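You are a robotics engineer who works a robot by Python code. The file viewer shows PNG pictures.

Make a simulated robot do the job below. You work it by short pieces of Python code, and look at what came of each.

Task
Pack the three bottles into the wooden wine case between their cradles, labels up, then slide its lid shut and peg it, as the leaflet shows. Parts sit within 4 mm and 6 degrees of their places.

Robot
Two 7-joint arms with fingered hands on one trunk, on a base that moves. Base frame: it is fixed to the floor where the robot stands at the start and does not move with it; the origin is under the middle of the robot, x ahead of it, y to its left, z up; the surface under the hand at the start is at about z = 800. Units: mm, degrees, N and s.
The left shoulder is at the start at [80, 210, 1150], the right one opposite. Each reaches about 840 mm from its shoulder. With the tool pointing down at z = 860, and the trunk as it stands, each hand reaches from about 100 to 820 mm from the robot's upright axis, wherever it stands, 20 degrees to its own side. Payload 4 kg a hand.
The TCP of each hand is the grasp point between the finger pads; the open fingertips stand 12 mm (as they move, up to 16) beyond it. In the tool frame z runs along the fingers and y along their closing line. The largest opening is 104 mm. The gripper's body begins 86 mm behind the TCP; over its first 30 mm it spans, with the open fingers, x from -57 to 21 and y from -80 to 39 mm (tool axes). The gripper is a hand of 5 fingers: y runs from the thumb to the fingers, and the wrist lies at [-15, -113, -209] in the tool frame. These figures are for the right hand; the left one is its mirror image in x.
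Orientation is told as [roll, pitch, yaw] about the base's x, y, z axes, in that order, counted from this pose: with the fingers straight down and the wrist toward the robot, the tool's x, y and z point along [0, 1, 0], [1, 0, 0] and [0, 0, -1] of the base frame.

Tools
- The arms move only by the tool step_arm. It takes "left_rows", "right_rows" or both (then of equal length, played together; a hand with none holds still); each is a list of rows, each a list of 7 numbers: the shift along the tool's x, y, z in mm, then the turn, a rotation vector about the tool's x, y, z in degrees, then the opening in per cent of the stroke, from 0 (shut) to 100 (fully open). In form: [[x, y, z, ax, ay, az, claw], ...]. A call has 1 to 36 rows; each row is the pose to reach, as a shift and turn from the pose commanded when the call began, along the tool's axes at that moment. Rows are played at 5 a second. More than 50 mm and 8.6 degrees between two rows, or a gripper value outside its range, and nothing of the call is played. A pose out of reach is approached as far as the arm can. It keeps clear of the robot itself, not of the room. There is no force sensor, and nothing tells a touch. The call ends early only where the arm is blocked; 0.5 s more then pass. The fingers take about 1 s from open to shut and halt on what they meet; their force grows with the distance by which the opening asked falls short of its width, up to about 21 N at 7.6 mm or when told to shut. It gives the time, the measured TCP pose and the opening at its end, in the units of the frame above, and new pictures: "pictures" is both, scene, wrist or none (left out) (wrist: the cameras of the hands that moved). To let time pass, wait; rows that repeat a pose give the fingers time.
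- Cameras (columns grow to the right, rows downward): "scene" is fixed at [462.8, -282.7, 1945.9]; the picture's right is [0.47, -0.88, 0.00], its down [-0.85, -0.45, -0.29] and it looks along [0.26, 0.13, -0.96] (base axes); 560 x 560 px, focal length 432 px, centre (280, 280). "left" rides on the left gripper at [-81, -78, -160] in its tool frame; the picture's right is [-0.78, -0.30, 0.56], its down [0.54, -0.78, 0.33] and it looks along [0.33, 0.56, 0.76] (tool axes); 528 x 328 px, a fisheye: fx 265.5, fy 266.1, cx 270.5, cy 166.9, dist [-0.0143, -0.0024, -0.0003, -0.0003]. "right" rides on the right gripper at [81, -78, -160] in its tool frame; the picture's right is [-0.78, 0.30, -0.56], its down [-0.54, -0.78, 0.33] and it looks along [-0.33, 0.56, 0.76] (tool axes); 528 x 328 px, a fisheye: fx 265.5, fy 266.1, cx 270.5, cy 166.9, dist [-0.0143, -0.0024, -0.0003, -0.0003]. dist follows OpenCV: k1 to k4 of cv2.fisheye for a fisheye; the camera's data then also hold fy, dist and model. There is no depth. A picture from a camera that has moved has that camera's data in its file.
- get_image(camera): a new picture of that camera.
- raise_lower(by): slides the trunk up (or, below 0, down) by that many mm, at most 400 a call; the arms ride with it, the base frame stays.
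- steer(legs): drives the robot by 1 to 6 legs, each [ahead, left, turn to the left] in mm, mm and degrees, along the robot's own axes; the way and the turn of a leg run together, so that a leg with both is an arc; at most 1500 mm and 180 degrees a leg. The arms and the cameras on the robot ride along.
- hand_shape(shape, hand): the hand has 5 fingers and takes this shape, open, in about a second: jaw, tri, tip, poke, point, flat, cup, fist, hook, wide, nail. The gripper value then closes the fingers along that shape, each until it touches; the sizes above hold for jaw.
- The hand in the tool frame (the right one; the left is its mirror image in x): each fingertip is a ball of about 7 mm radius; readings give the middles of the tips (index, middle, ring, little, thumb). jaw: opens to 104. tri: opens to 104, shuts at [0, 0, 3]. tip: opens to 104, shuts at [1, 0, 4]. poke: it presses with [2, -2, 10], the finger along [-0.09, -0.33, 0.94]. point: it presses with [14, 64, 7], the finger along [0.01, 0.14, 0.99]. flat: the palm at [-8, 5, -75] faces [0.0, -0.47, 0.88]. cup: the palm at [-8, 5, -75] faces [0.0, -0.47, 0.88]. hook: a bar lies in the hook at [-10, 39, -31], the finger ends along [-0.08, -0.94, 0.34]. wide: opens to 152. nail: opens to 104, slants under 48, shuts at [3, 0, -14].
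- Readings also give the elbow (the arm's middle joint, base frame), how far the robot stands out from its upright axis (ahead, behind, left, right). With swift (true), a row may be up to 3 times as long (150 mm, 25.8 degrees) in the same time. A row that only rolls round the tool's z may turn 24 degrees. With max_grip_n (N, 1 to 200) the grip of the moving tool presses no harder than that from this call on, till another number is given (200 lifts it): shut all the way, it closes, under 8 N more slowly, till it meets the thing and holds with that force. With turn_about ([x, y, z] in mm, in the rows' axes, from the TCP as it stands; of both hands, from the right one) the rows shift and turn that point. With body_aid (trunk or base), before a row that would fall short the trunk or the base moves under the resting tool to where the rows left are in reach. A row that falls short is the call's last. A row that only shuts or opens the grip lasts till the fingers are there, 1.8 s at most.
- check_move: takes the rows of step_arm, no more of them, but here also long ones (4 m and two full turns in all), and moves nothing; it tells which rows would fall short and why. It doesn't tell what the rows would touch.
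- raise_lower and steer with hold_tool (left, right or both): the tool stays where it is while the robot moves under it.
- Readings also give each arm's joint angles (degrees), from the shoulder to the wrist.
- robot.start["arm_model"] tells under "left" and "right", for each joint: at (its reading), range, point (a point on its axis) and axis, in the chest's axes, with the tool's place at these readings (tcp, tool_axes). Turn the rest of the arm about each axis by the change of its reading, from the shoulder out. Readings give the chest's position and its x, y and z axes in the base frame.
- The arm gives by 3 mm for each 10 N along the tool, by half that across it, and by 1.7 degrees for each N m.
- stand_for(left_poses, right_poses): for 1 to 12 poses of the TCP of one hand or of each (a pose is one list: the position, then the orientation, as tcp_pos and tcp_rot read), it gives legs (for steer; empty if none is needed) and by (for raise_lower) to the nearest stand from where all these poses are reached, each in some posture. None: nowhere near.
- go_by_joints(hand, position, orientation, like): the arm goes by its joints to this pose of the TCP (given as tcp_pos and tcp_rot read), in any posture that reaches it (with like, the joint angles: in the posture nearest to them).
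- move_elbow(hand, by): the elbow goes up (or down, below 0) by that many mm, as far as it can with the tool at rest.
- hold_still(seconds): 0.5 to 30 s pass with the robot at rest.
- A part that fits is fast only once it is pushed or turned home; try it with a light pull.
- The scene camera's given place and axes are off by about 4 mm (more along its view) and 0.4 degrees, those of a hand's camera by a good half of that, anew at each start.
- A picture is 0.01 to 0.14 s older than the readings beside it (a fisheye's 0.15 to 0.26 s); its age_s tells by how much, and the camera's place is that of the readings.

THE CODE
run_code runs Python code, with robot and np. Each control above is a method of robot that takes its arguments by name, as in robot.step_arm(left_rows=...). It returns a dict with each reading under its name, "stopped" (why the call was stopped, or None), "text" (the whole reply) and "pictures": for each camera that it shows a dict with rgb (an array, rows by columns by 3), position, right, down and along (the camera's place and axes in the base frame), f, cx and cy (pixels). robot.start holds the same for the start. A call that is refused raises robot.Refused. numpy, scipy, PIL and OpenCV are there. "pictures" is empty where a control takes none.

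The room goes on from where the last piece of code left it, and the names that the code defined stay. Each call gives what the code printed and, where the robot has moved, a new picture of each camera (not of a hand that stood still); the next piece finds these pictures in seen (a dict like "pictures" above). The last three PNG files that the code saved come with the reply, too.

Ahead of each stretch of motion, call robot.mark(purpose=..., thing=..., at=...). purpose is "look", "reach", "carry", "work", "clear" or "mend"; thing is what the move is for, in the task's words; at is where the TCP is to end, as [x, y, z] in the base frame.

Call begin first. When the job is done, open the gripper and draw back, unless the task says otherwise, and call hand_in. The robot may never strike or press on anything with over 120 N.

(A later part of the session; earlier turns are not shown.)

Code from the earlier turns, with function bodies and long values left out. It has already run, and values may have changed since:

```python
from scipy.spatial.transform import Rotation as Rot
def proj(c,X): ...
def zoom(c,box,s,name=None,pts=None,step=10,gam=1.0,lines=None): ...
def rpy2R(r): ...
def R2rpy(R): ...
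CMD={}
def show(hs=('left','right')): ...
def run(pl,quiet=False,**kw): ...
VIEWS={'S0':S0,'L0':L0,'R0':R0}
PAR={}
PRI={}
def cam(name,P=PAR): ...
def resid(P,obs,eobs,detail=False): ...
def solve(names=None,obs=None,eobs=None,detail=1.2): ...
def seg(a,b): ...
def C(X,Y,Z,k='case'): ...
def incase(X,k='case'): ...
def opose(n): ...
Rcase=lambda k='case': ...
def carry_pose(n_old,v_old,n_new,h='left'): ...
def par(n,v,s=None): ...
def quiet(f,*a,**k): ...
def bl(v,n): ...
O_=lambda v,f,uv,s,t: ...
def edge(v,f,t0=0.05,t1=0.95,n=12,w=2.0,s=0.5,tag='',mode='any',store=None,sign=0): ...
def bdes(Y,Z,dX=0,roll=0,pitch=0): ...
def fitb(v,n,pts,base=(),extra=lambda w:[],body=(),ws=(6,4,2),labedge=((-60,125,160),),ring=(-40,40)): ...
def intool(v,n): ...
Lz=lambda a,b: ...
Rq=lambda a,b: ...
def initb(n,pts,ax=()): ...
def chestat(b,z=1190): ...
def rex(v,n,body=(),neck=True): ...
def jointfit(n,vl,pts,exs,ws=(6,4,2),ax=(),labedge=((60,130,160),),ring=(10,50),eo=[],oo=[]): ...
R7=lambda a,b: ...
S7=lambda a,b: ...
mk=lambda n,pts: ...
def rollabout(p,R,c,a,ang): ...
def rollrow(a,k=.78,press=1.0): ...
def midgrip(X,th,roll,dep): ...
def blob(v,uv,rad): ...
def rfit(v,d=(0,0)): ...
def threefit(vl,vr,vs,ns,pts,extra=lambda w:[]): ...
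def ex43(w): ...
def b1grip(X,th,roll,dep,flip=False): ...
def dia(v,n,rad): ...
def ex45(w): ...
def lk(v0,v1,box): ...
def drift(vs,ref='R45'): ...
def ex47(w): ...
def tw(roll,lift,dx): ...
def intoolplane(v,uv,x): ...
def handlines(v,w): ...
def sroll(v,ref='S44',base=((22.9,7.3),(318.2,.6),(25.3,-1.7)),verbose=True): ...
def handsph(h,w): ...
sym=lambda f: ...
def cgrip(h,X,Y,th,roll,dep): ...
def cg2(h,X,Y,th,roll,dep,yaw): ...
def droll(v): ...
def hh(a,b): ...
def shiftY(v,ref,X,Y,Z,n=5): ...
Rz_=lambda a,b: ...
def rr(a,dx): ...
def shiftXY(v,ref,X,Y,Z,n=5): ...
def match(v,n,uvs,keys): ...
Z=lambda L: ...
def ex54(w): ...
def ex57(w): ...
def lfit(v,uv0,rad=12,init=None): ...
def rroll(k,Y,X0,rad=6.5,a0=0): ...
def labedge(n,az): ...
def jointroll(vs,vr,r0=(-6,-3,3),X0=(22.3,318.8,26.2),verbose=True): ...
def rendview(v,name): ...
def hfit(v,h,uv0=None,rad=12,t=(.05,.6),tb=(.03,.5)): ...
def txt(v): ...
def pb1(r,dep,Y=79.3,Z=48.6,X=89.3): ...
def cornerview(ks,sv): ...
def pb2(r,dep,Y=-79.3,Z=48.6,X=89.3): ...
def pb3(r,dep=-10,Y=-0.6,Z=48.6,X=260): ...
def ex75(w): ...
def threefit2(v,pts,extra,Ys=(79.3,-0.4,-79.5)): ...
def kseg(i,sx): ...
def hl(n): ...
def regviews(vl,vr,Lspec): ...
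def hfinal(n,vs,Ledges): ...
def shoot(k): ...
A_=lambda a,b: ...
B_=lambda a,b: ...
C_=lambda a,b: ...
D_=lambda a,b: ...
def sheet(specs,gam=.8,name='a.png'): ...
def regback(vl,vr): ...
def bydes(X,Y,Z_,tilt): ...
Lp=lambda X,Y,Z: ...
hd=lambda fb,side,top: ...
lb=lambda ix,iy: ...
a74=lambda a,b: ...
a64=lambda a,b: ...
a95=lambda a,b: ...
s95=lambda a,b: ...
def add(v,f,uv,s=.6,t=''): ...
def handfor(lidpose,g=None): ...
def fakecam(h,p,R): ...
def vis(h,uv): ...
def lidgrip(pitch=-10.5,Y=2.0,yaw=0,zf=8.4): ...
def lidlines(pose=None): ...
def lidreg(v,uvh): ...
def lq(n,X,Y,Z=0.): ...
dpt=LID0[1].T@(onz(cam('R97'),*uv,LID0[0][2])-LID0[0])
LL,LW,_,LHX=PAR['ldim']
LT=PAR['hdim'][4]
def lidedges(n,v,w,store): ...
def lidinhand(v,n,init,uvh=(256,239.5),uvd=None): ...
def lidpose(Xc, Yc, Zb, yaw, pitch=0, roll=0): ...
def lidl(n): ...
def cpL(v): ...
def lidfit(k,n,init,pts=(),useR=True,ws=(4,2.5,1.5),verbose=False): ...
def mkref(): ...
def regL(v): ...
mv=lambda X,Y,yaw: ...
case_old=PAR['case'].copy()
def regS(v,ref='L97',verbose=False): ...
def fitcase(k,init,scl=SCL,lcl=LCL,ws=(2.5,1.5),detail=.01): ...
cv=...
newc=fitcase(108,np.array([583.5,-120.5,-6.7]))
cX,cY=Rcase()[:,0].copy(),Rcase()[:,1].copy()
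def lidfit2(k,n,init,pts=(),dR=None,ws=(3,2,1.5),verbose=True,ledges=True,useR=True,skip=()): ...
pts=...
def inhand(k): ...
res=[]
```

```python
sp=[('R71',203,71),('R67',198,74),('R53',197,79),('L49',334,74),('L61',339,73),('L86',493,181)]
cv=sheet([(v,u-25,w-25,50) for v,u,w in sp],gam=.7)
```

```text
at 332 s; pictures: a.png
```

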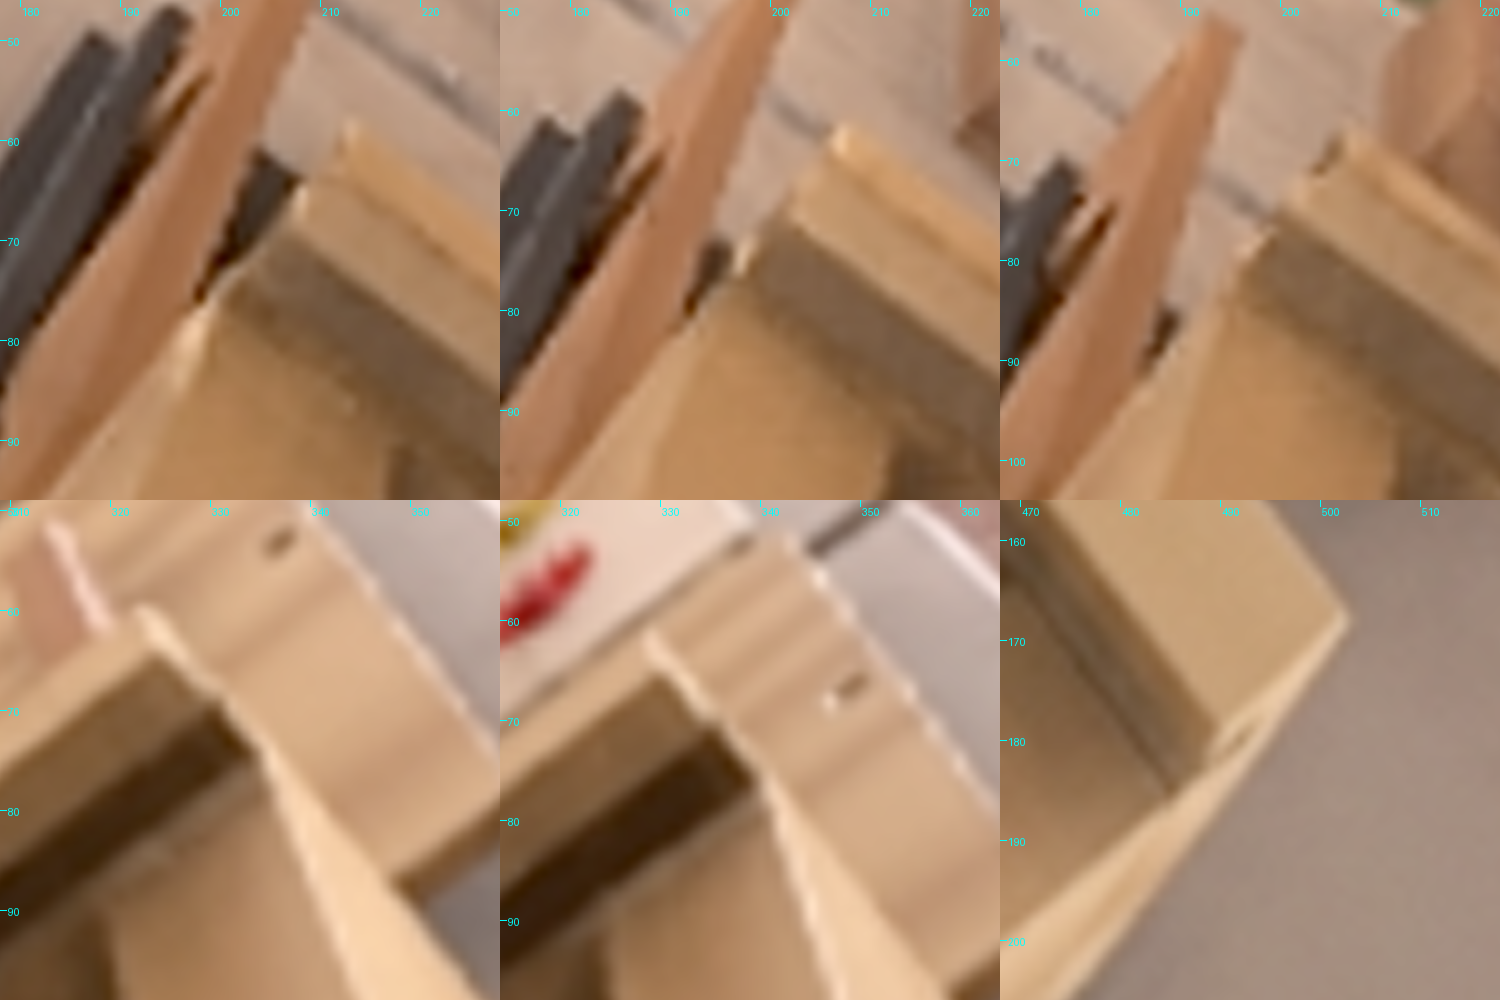

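```python
def lidmove(n,X,Y,yaw,dZ=0,droll_=0,dpitch=0,steps=8):
    # rigid move of the commanded hand pose that takes the fitted lid pose n to the wanted one (by its back-left bottom corner)
    p,R=opose(n); e=Rot.from_matrix(Rcase().T@R).as_euler('xyz',degrees=True); b=incase(lq(n,LL,LW,-LT)(PAR))
    pc,Rc_,g=CMD['right']; out=[]
    for i in range(1,steps+1):
        s=i/steps; s=s*s*(3-2*s) if steps>3 else s
        p2,R2=lidpose(b[0]+s*(X-b[0]),b[1]+s*(Y-b[1]),b[2]+s*dZ,e[2]+s*(yaw-e[2]),e[1]+s*dpitch,e[0]+s*droll_)
        Q=R2@R.T; out.append((p2+Q@(pc-p),Q@Rc_,g))
    return out
L=lidmove('l108',10,128.6,-3.6,steps=10)
print(L[-1][0],R2rpy(L[-1][1]))
robot.mark(purpose='mend',thing='lid',at=L[-1][0].tolist())
run({'right':L})
shoot(109); regS('L109'); print(fitcase(109,PAR['case'],detail=0)-PAR['case'])
carry_pose('l108','R108','l109','right'); print(blob('R109',blob('R109',(258,75),17),16))
zoom(cam('L109'),(350,0,528,240),5,name='b.png',gam=.8,step=20,lines=lidl('l109'))
cv=sheet([('L109',380,140,60),('L109',445,15,60),('S109',185,280,40),('S109',265,340,40),('R109',225,10,50),('R109',215,215,60)])
```

```text
[294.57 -72.92 907.61] [  0.4  -11.47   0.24]
t 334.2 stopped None base [-74.6, 40.4, -8.8] chest [-68.5, 43.8, 1189.5]
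right [292.9 -70.1 910.9] [0.9, -11.4, 0.0] w 43.3 | meas-cmd [-1.67  2.82  3.29] [ 0.49  0.07 -0.14] 
   q [55.1, 24.0, -104.1, 131.8, -10.7, -90.2, 45.7] elbow [11.8, -295.2, 915.3]
regS L109 7 [-1.34  0.59 -0.28 -0.06  0.11  0.01] 0.37
[ 0.4   0.47 -0.12]
(np.float64(257.7027767873061), np.float64(75.14612676056339))
at 334 s; pictures: scene, right, b.png, a.png
```

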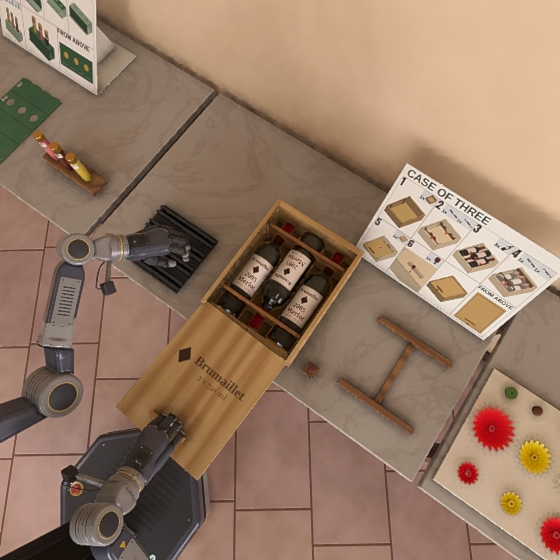

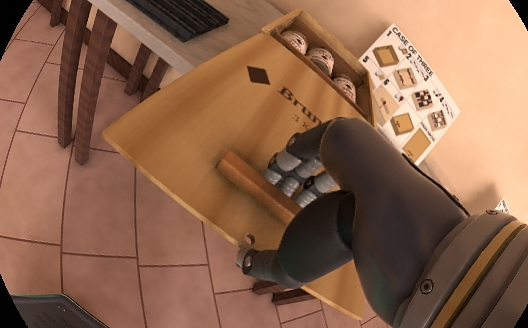

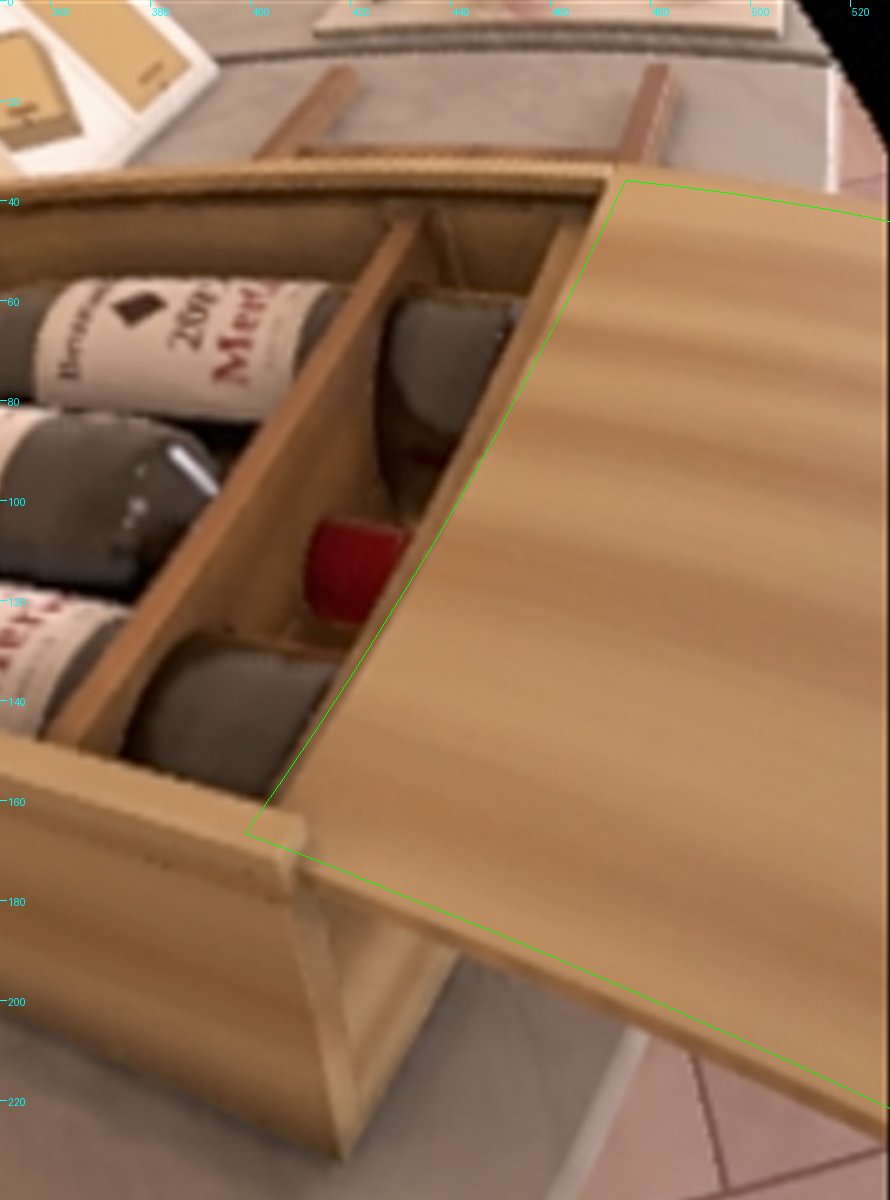

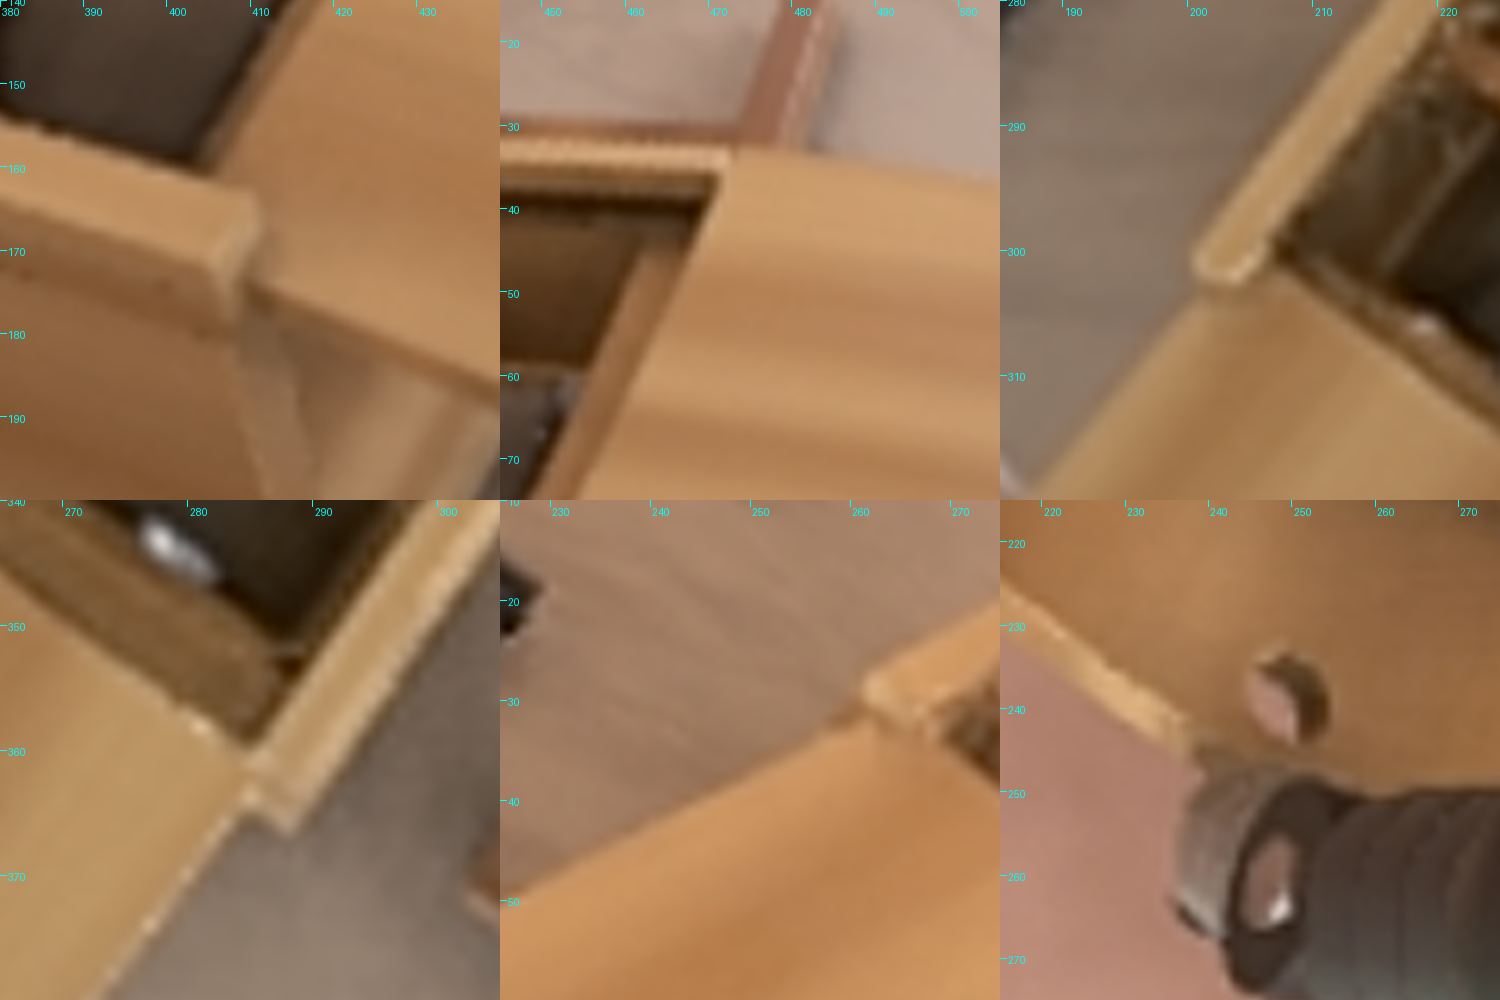

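```python
pts=[('L109',(LL,-LW),cv[1](733,145)),('S109',(LL,-LW),cv[3](255,793))]
lidfit2(109,'l109',PAR['l109'],pts,dR=(258,75),skip=('lB1','lLt'))
zoom(cam('L109'),(350,0,528,240),5,name='b.png',gam=.8,step=20,lines=lidl('l109'))
zoom(cam('S109'),(100,280,320,500),5,name='a.png',gam=.8,step=20,lines=lidl('l109'))
zoom(cam('R109'),(90,0,400,328),3.5,name='c.png',gam=.8,step=20,lines=lidl('l109'))
inhand(109)
```

```text
no edge R109 rF
L109 c [0.84 0.06]
S109 c [ 1.08 -0.98]
S109 sL edge mean -0.09 sd 0.18 n 12
S109 sR edge mean 0.16 sd 0.07 n 12
S109 sF1 edge mean -0.13 sd 0.23 n 12
S109 sF2 edge mean 0.13 sd 0.08 n 12
L109 lB2 edge mean 0.01 sd 0.26 n 12
L109 lLb edge mean -0.04 sd 0.15 n 12
L109 lR edge mean 0.10 sd 0.04 n 12
R109 rL edge mean 0.06 sd 0.11 n 12
R109 rF edge mean -0.01 sd 0.10 n 12
rms 0.43 euler [-2.04 -0.98 -3.26] sd [0.25 0.42 1.25 0.14 0.28 0.1 ] vR [-0.57  0.41  0.57  0.06  0.   -0.14]
BL [ 11.19 127.89  95.42]  BR [  -3.54 -128.27  104.55]  FL [-313.76  146.38   89.84]  FR [-328.49 -109.78   98.97]  
109 hand [292.9 -70.1 910.9] [  0.9 -11.4   0. ] TCP in lid [27.31  0.08  7.93] lid in hand [ -3.06  -0.25 -10.01] tips in lid [[57.8, 10.0, 9.9], [58.1, -5.3, 8.8], [58.1, -22.1, 11.3], [58.9, -38.5, 21.7], [-2.7, -6.2, -0.6]]
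at 334 s; pictures: b.png, a.png, c.png
```

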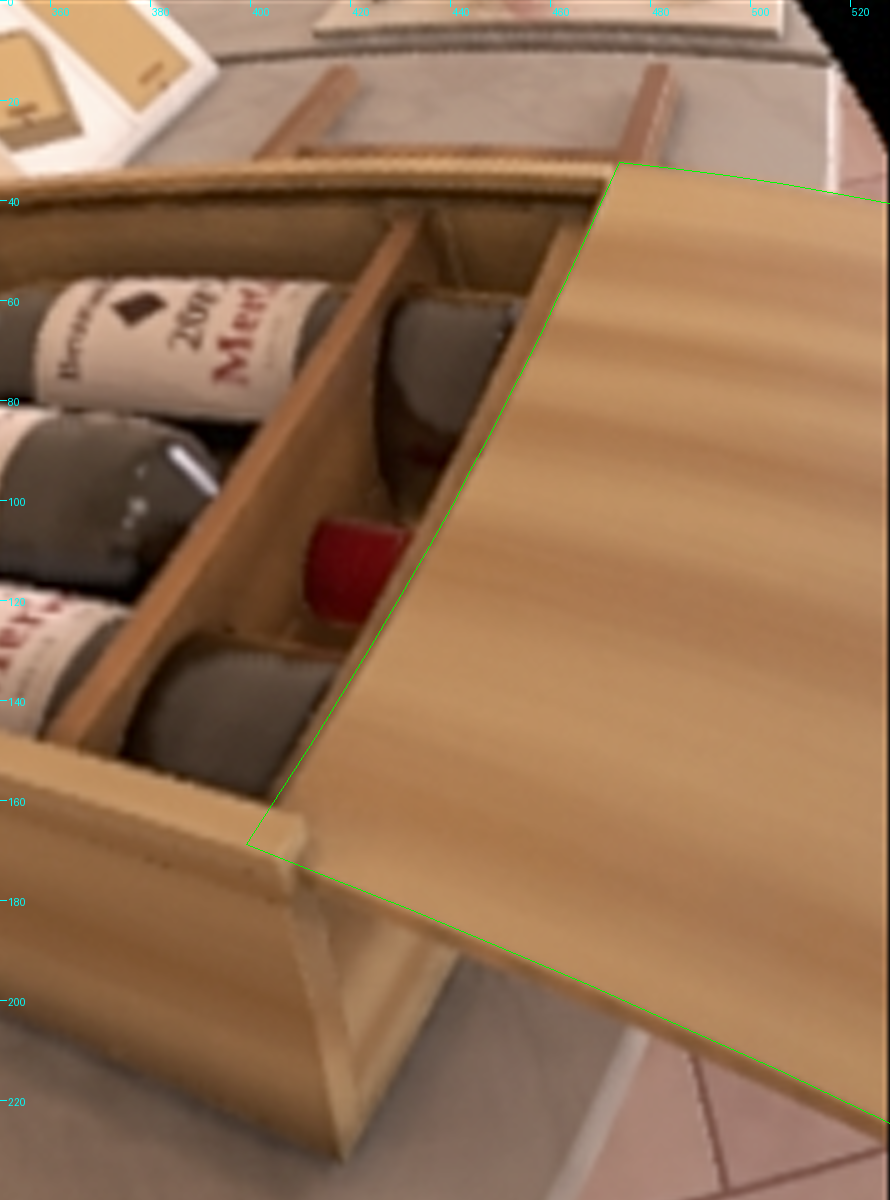

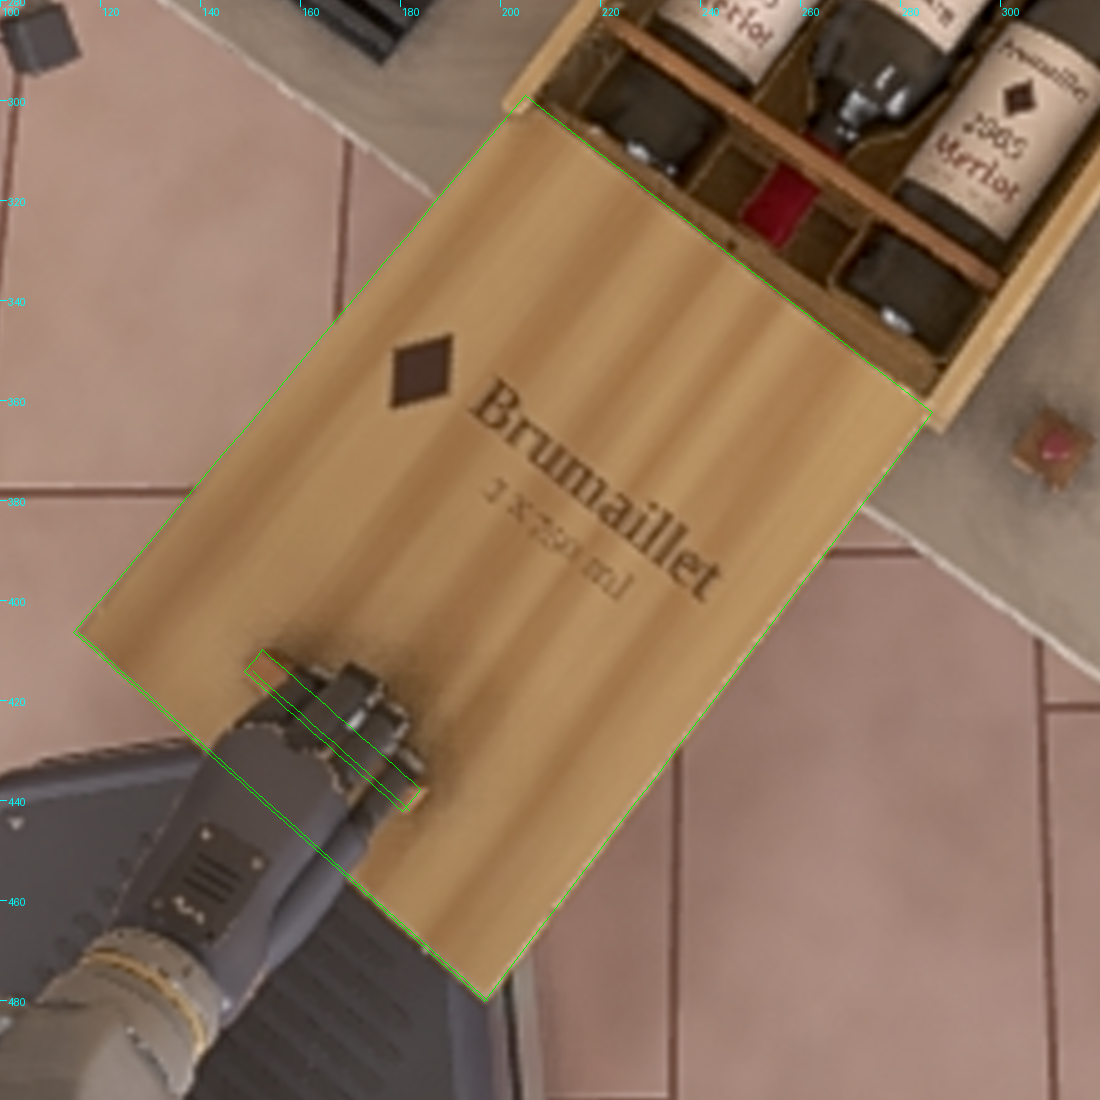

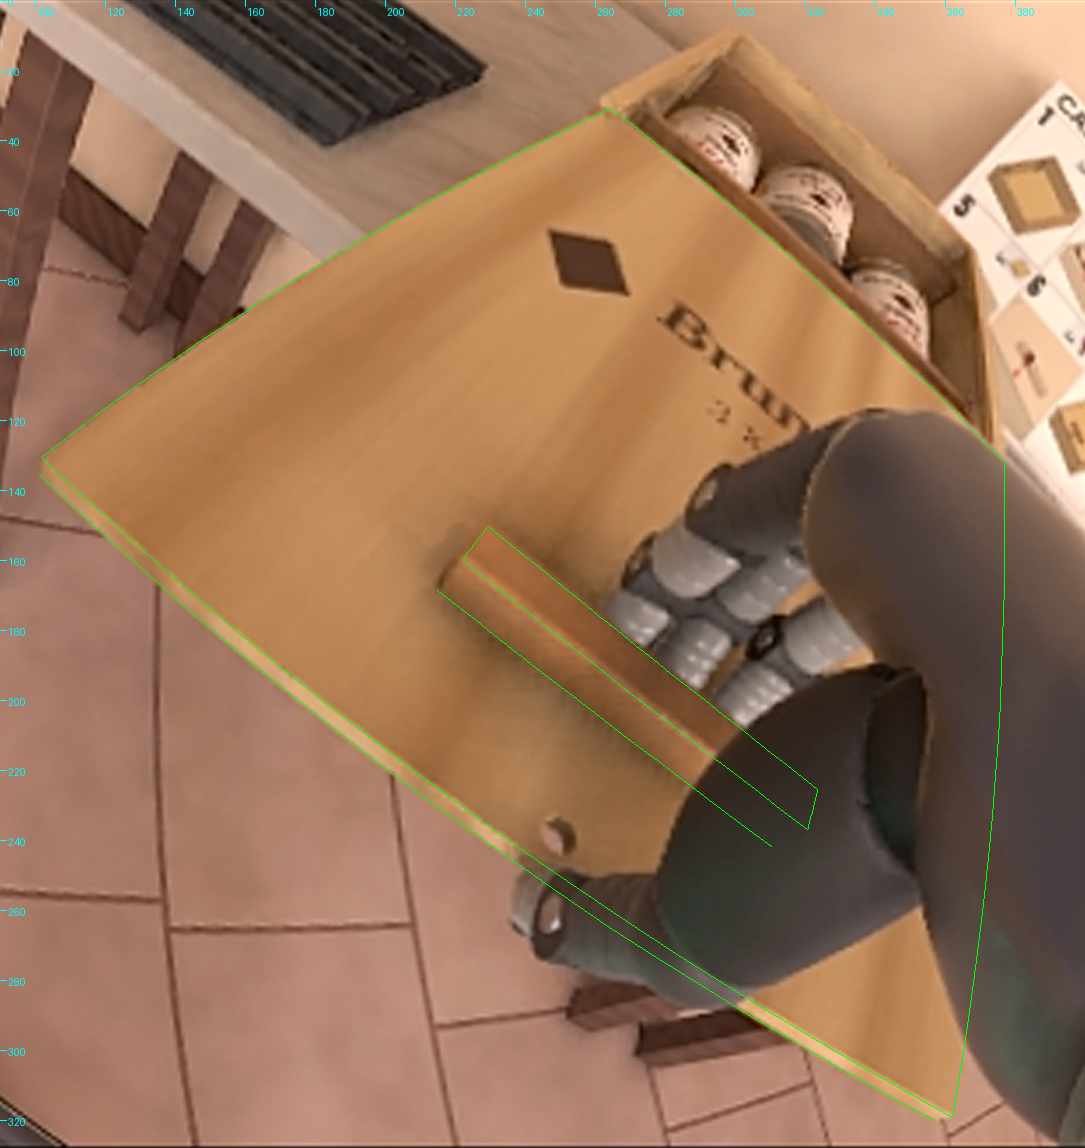

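```python
L=lidmove('l109',10.8,129.2,-3.26,dZ=0.2,droll_=2.35,dpitch=1.05,steps=5)
print(L[-1][0],R2rpy(L[-1][1]))
robot.mark(purpose='mend',thing='lid',at=L[-1][0].tolist())
run({'right':L})
def lidnow(k,kp,skip=('lB1','lLt'),pts=(),**kw):
    shoot(k); regS('L%d'%k); print('case moved',fitcase(k,PAR['case'],detail=0)-PAR['case']-[.45,.4,-.09])
    carry_pose('l%d'%kp,'R%d'%kp,'l%d'%k,'right'); n='l%d'%k
    dR=proj(cam('R%d'%k),lq(n,*dpt[:2])(PAR)); print('diamond',np.round(blob('R%d'%k,blob('R%d'%k,dR,17),16),2))
    lidfit2(k,n,PAR[n],pts,dR=dR,skip=skip,**kw); inhand(k)
lidnow(110,109)
zoom(cam('L110'),(350,0,528,240),5,name='b.png',gam=.8,step=20,lines=lidl('l110'))
cv=sheet([('L110',380,140,60),('L110',445,15,60),('S110',185,280,40),('S110',265,340,40),('R110',240,10,50),('R110',215,215,60)])
```

```text
[294.47 -72.09 907.89] [  2.95 -10.84  -0.24]
t 335.4 stopped None base [-74.6, 40.4, -8.8] chest [-68.4, 44.0, 1189.5]
right [292.7 -68.8 910.9] [3.1, -10.7, -0.4] w 43.3 | meas-cmd [-1.77  3.29  3.01] [ 0.15  0.14 -0.13] 
   q [57.2, 24.0, -104.0, 132.2, -8.1, -88.9, 45.9] elbow [10.8, -299.8, 918.0]
regS L110 7 [-1.79  0.36  0.14 -0.09  0.12 -0.05] 0.26
case moved [ 0.02  0.03 -0.04]
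diamond [258.32  75.47]
S110 sL edge mean -0.19 sd 0.33 n 12
S110 sR edge mean 0.15 sd 0.09 n 12
S110 sF1 edge mean -0.12 sd 0.23 n 12
S110 sF2 edge mean 0.03 sd 0.05 n 12
L110 lB2 edge mean 0.08 sd 0.18 n 12
L110 lLb edge mean -0.04 sd 0.17 n 12
L110 lR edge mean -0.00 sd 0.05 n 12
R110 rL edge mean 0.05 sd 0.12 n 12
R110 rF edge mean -0.00 sd 0.13 n 12
rms 0.34 euler [ 0.13 -0.06 -3.58] sd [0.27 0.49 1.38 0.14 0.3  0.12] vR [-0.15  0.28  0.65  0.07  0.01 -0.16]
BL [ 11.51 128.05  95.22]  BR [  -4.54 -128.19   94.64]  FL [-313.38  148.39   94.86]  FR [-329.42 -107.85   94.28]  
110 hand [292.7 -68.8 910.9] [  3.1 -10.7  -0.4] TCP in lid [27.06  0.05  8.19] lid in hand [ -2.91  -0.4  -10.34] tips in lid [[57.5, 10.2, 10.0], [57.9, -5.2, 9.0], [58.0, -22.0, 11.6], [58.9, -38.3, 22.0], [-3.6, -4.4, -0.4]]
at 335 s; pictures: scene, b.png, a.png
```

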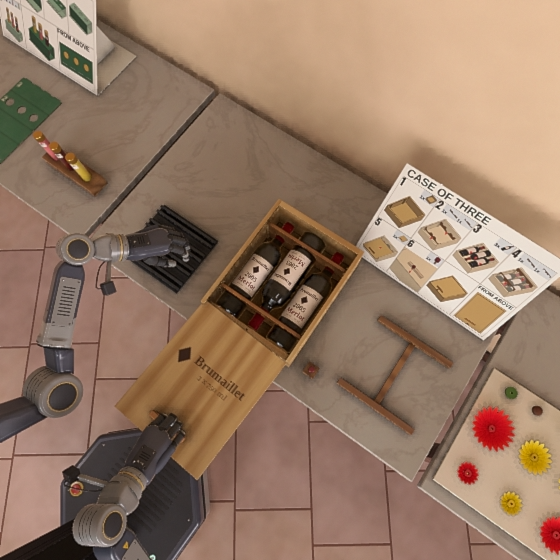

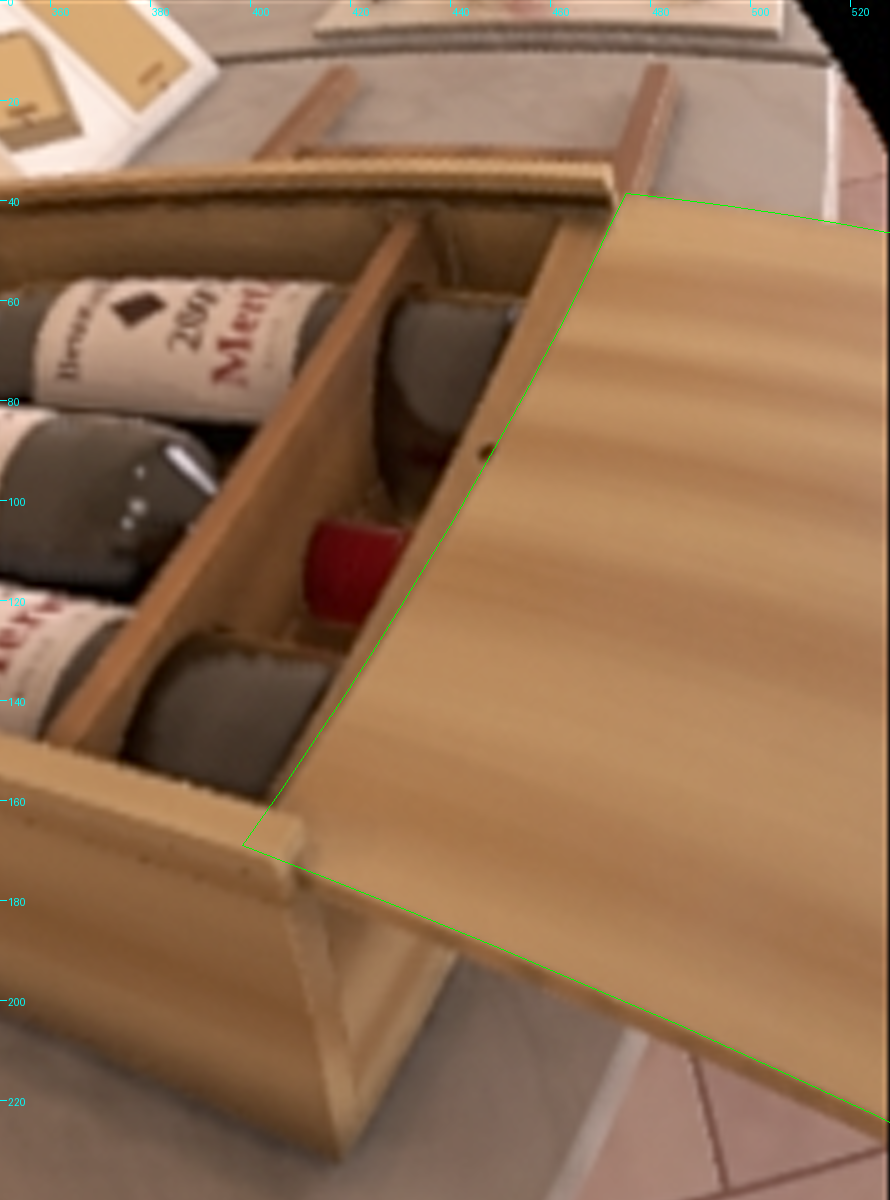

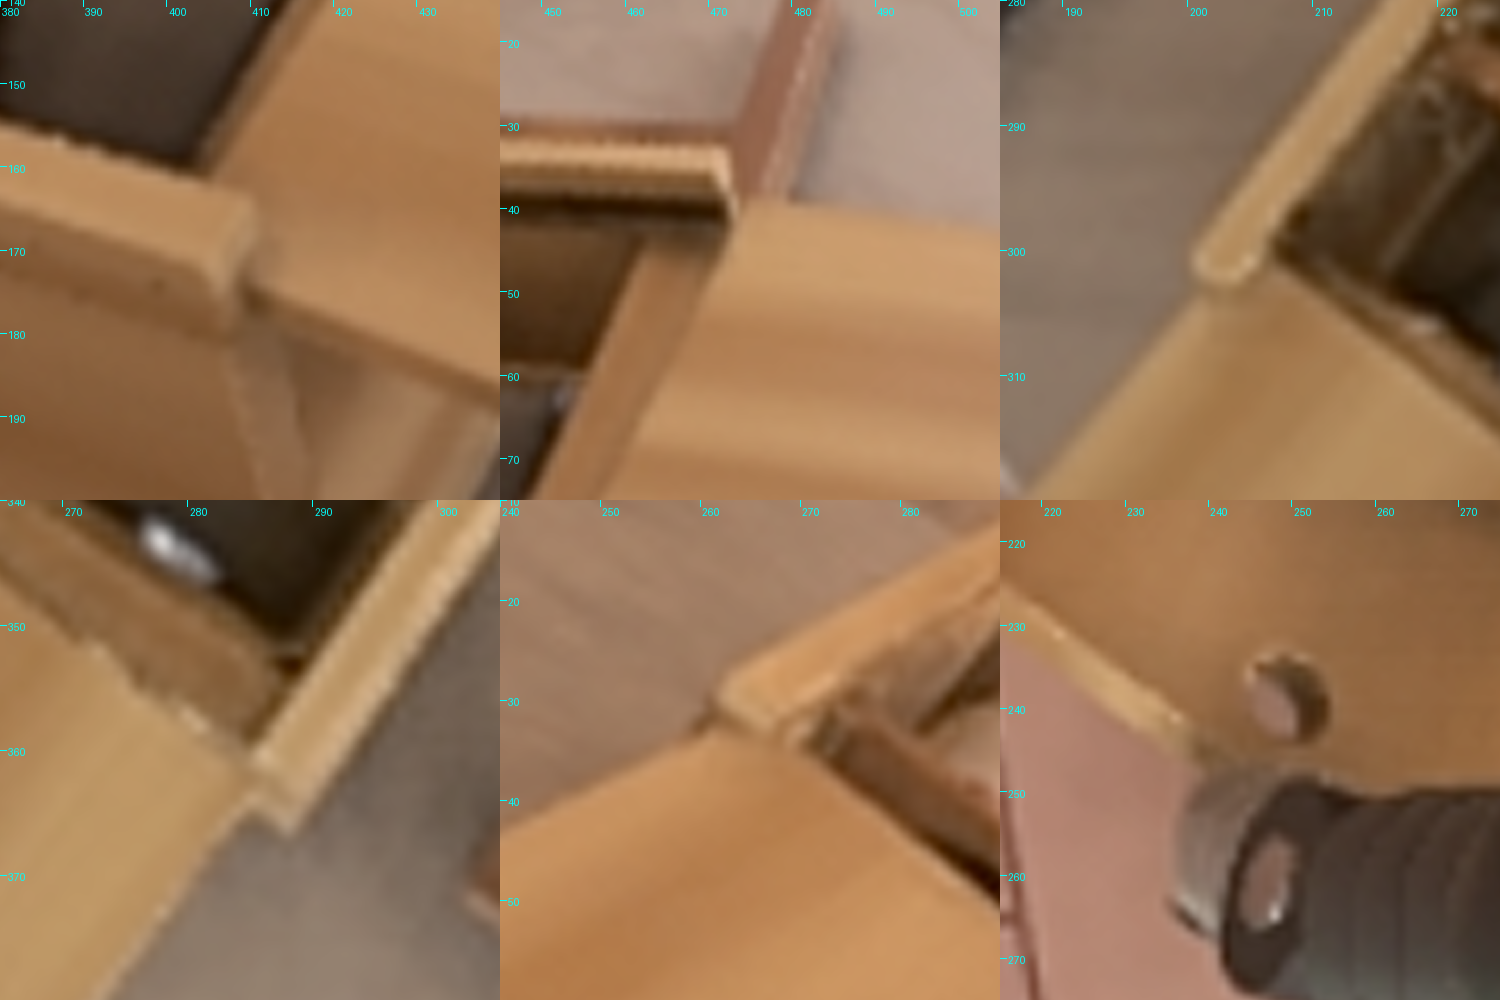

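```python
L=lidmove('l110',11.5,129.7,-1.9,steps=6)
print(L[-1][0],R2rpy(L[-1][1]))
robot.mark(purpose='work',thing='lid',at=L[-1][0].tolist())
run({'right':L})
lidnow(111,110)
zoom(cam('L111'),(350,0,528,240),5,name='b.png',gam=.8,step=20,lines=lidl('l111'))
cv=sheet([('L111',380,140,60),('L111',445,15,60),('S111',185,280,40),('S111',265,340,40),('R111',240,10,50),('R111',215,215,60)])
```

```text
[297.04 -79.66 907.89] [  2.95 -10.84   1.44]
t 337.1 stopped None base [-74.6, 40.4, -8.8] chest [-68.5, 43.8, 1189.5]
right [295.5 -76.4 910.8] [3.2, -10.7, 1.1] w 43.3 | meas-cmd [-1.54  3.26  2.91] [ 0.25  0.15 -0.29] 
   q [60.4, 26.2, -104.7, 132.5, -4.5, -86.5, 44.6] elbow [6.6, -309.4, 921.7]
regS L111 7 [-1.53  0.61 -0.21 -0.05  0.09  0.  ] 0.38
case moved [-0.02  0.08 -0.02]
diamond [258.18  75.53]
S111 sL edge mean -0.07 sd 0.19 n 12
S111 sR edge mean 0.13 sd 0.07 n 12
S111 sF1 edge mean -0.14 sd 0.21 n 12
S111 sF2 edge mean 0.04 sd 0.04 n 12
L111 lB2 edge mean 0.07 sd 0.21 n 12
L111 lLb edge mean -0.04 sd 0.14 n 12
L111 lR edge mean 0.01 sd 0.04 n 12
R111 rL edge mean 0.00 sd 0.17 n 12
R111 rF edge mean -0.02 sd 0.07 n 12
rms 0.27 euler [ 0.13  0.16 -2.05] sd [0.27 0.48 1.39 0.14 0.31 0.12] vR [-0.86 -1.42 -0.14  0.01  0.01 -0.15]
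BL [ 12.13 128.42  95.07]  BR [   2.96 -128.16   94.49]  FL [-313.19  140.05   95.98]  FR [-322.36 -116.53   95.41]  
111 hand [295.5 -76.4 910.8] [  3.2 -10.7   1.1] TCP in lid [26.97  0.61  7.07] lid in hand [ -3.    -0.19 -10.33] tips in lid [[57.4, 10.7, 9.0], [57.8, -4.6, 8.0], [57.9, -21.4, 10.5], [58.8, -37.8, 20.9], [-3.6, -3.8, -1.7]]
at 337 s; pictures: scene, right, b.png, a.png
```

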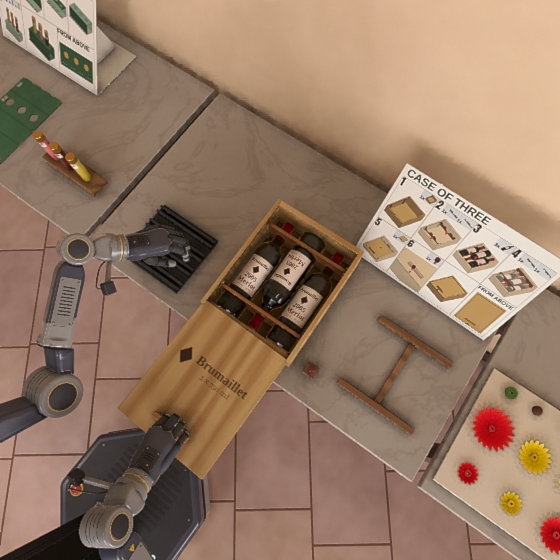

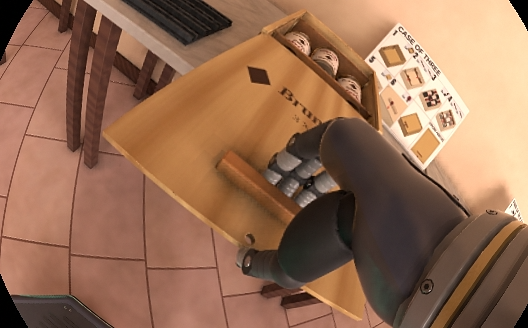

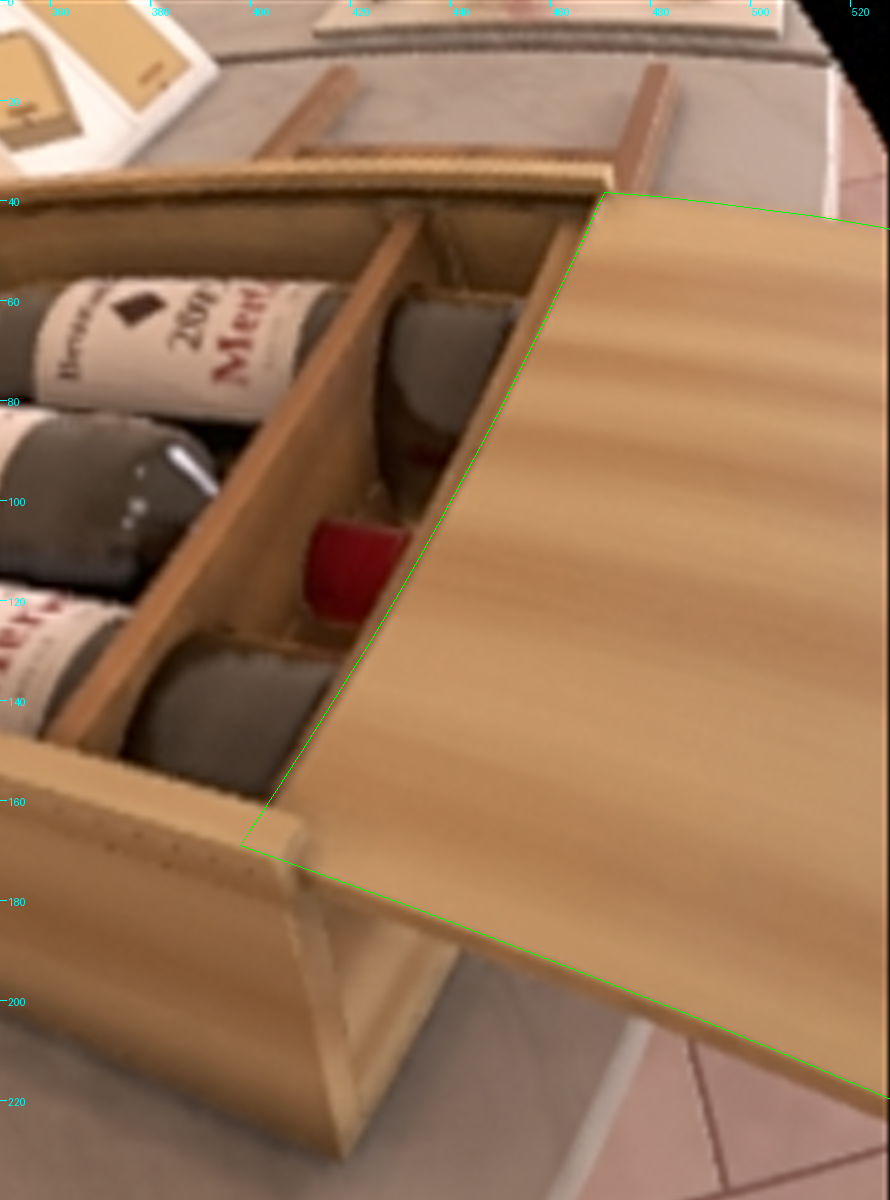

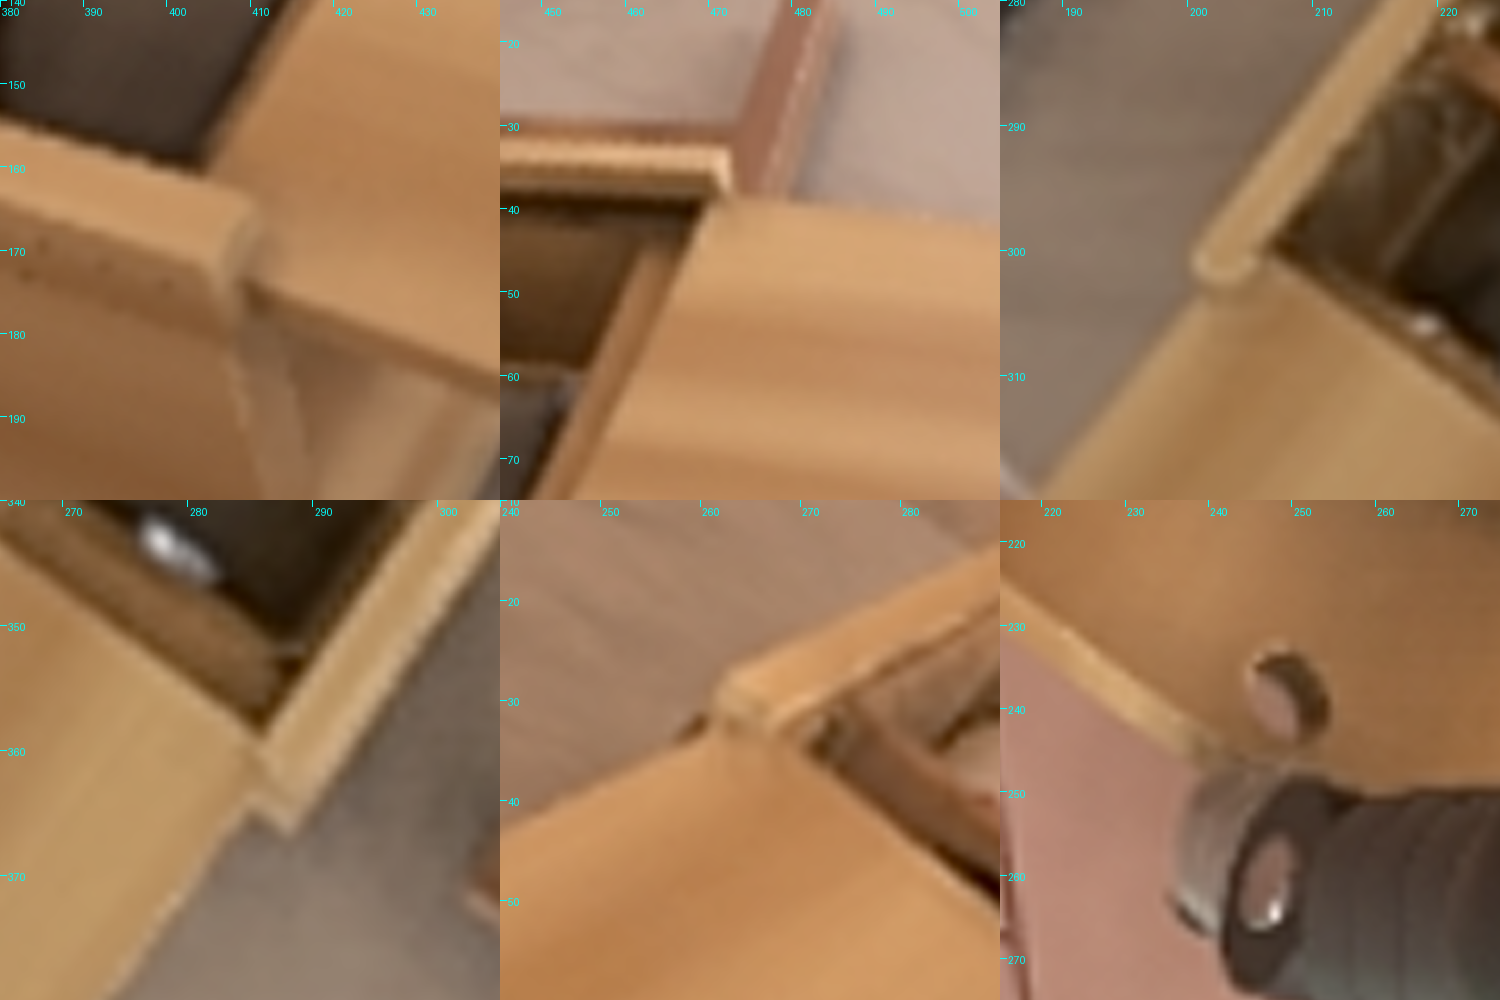

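```python
L=lidmove('l111',20,127.8,-0.25,steps=4)
pc,Rc_,g=L[-1]
L+=[(pc+cX*s-cY*0.6*s/32,Rc_,g) for s in (6,14,22,28,32)]
print(L[-1][0],R2rpy(L[-1][1]))
robot.mark(purpose='work',thing='lid',at=L[-1][0].tolist())
run({'right':L})
LCL2=[('topB',.1,.9,'sat'),('botL',.05,.6,'sat'),('inL',.3,.7,'lum')]
lidnow(112,111,skip=('lB1','lLt','lLb','lR','sL','sR') if False else ('lB1','lLt'))
zoom(cam('L112'),(300,0,528,240),4.5,name='b.png',gam=.8,step=20,lines=lidl('l112'))
cv=sheet([('L112',380,140,60),('L112',435,15,60),('S112',185,270,50),('S112',265,330,50),('R112',230,10,70),('R112',215,215,60)])
```

```text
[339.32 -95.22 907.89] [  2.95 -10.84   3.24]
t 339.1 stopped None base [-74.6, 40.4, -8.8] chest [-68.4, 43.8, 1189.5]
right [337.6 -92.6 910.6] [3.1, -10.7, 3.0] w 43.9 | meas-cmd [-1.72  2.62  2.71] [ 0.14  0.15 -0.21] 
   q [54.5, 29.9, -91.0, 125.9, 5.7, -81.4, 39.1] elbow [24.1, -317.8, 929.7]
regS L112 7 [-1.71  0.49 -0.05 -0.05  0.09 -0.01] 0.28
case moved [ 0.08  0.41 -0.08]
diamond [258.02  74.8 ]
S112 sL edge mean -0.11 sd 0.40 n 12
S112 sR edge mean 0.06 sd 0.15 n 12
S112 sF1 edge mean -0.21 sd 0.35 n 12
S112 sF2 edge mean -0.09 sd 0.11 n 12
L112 lB2 edge mean 0.68 sd 0.27 n 9
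L112 lLb edge mean -0.12 sd 0.09 n 5
L112 lR edge mean -0.33 sd 0.42 n 4
R112 rL edge mean 0.12 sd 0.22 n 12
R112 rF edge mean -0.00 sd 0.11 n 12
rms 0.60 euler [ 0.07  0.02 -0.11] sd [0.28 0.51 1.54 0.15 0.35 0.13] vR [-1.14  0.86 -0.22  0.08  0.14 -0.25]
BL [ 51.26 128.49  94.3 ]  BR [  50.79 -128.26   93.98]  FL [-274.26  129.09   94.41]  FR [-274.74 -127.66   94.09]  
112 hand [337.6 -92.6 910.6] [  3.1 -10.7   3. ] TCP in lid [27.42 -0.53  8.25] lid in hand [ -2.96  -0.31 -10.26] tips in lid [[57.2, 10.8, 11.0], [58.9, -6.7, 9.4], [58.3, -23.5, 12.4], [59.2, -38.9, 22.0], [-3.2, -4.9, -0.4]]
at 339 s; pictures: scene, right, b.png, a.png
```

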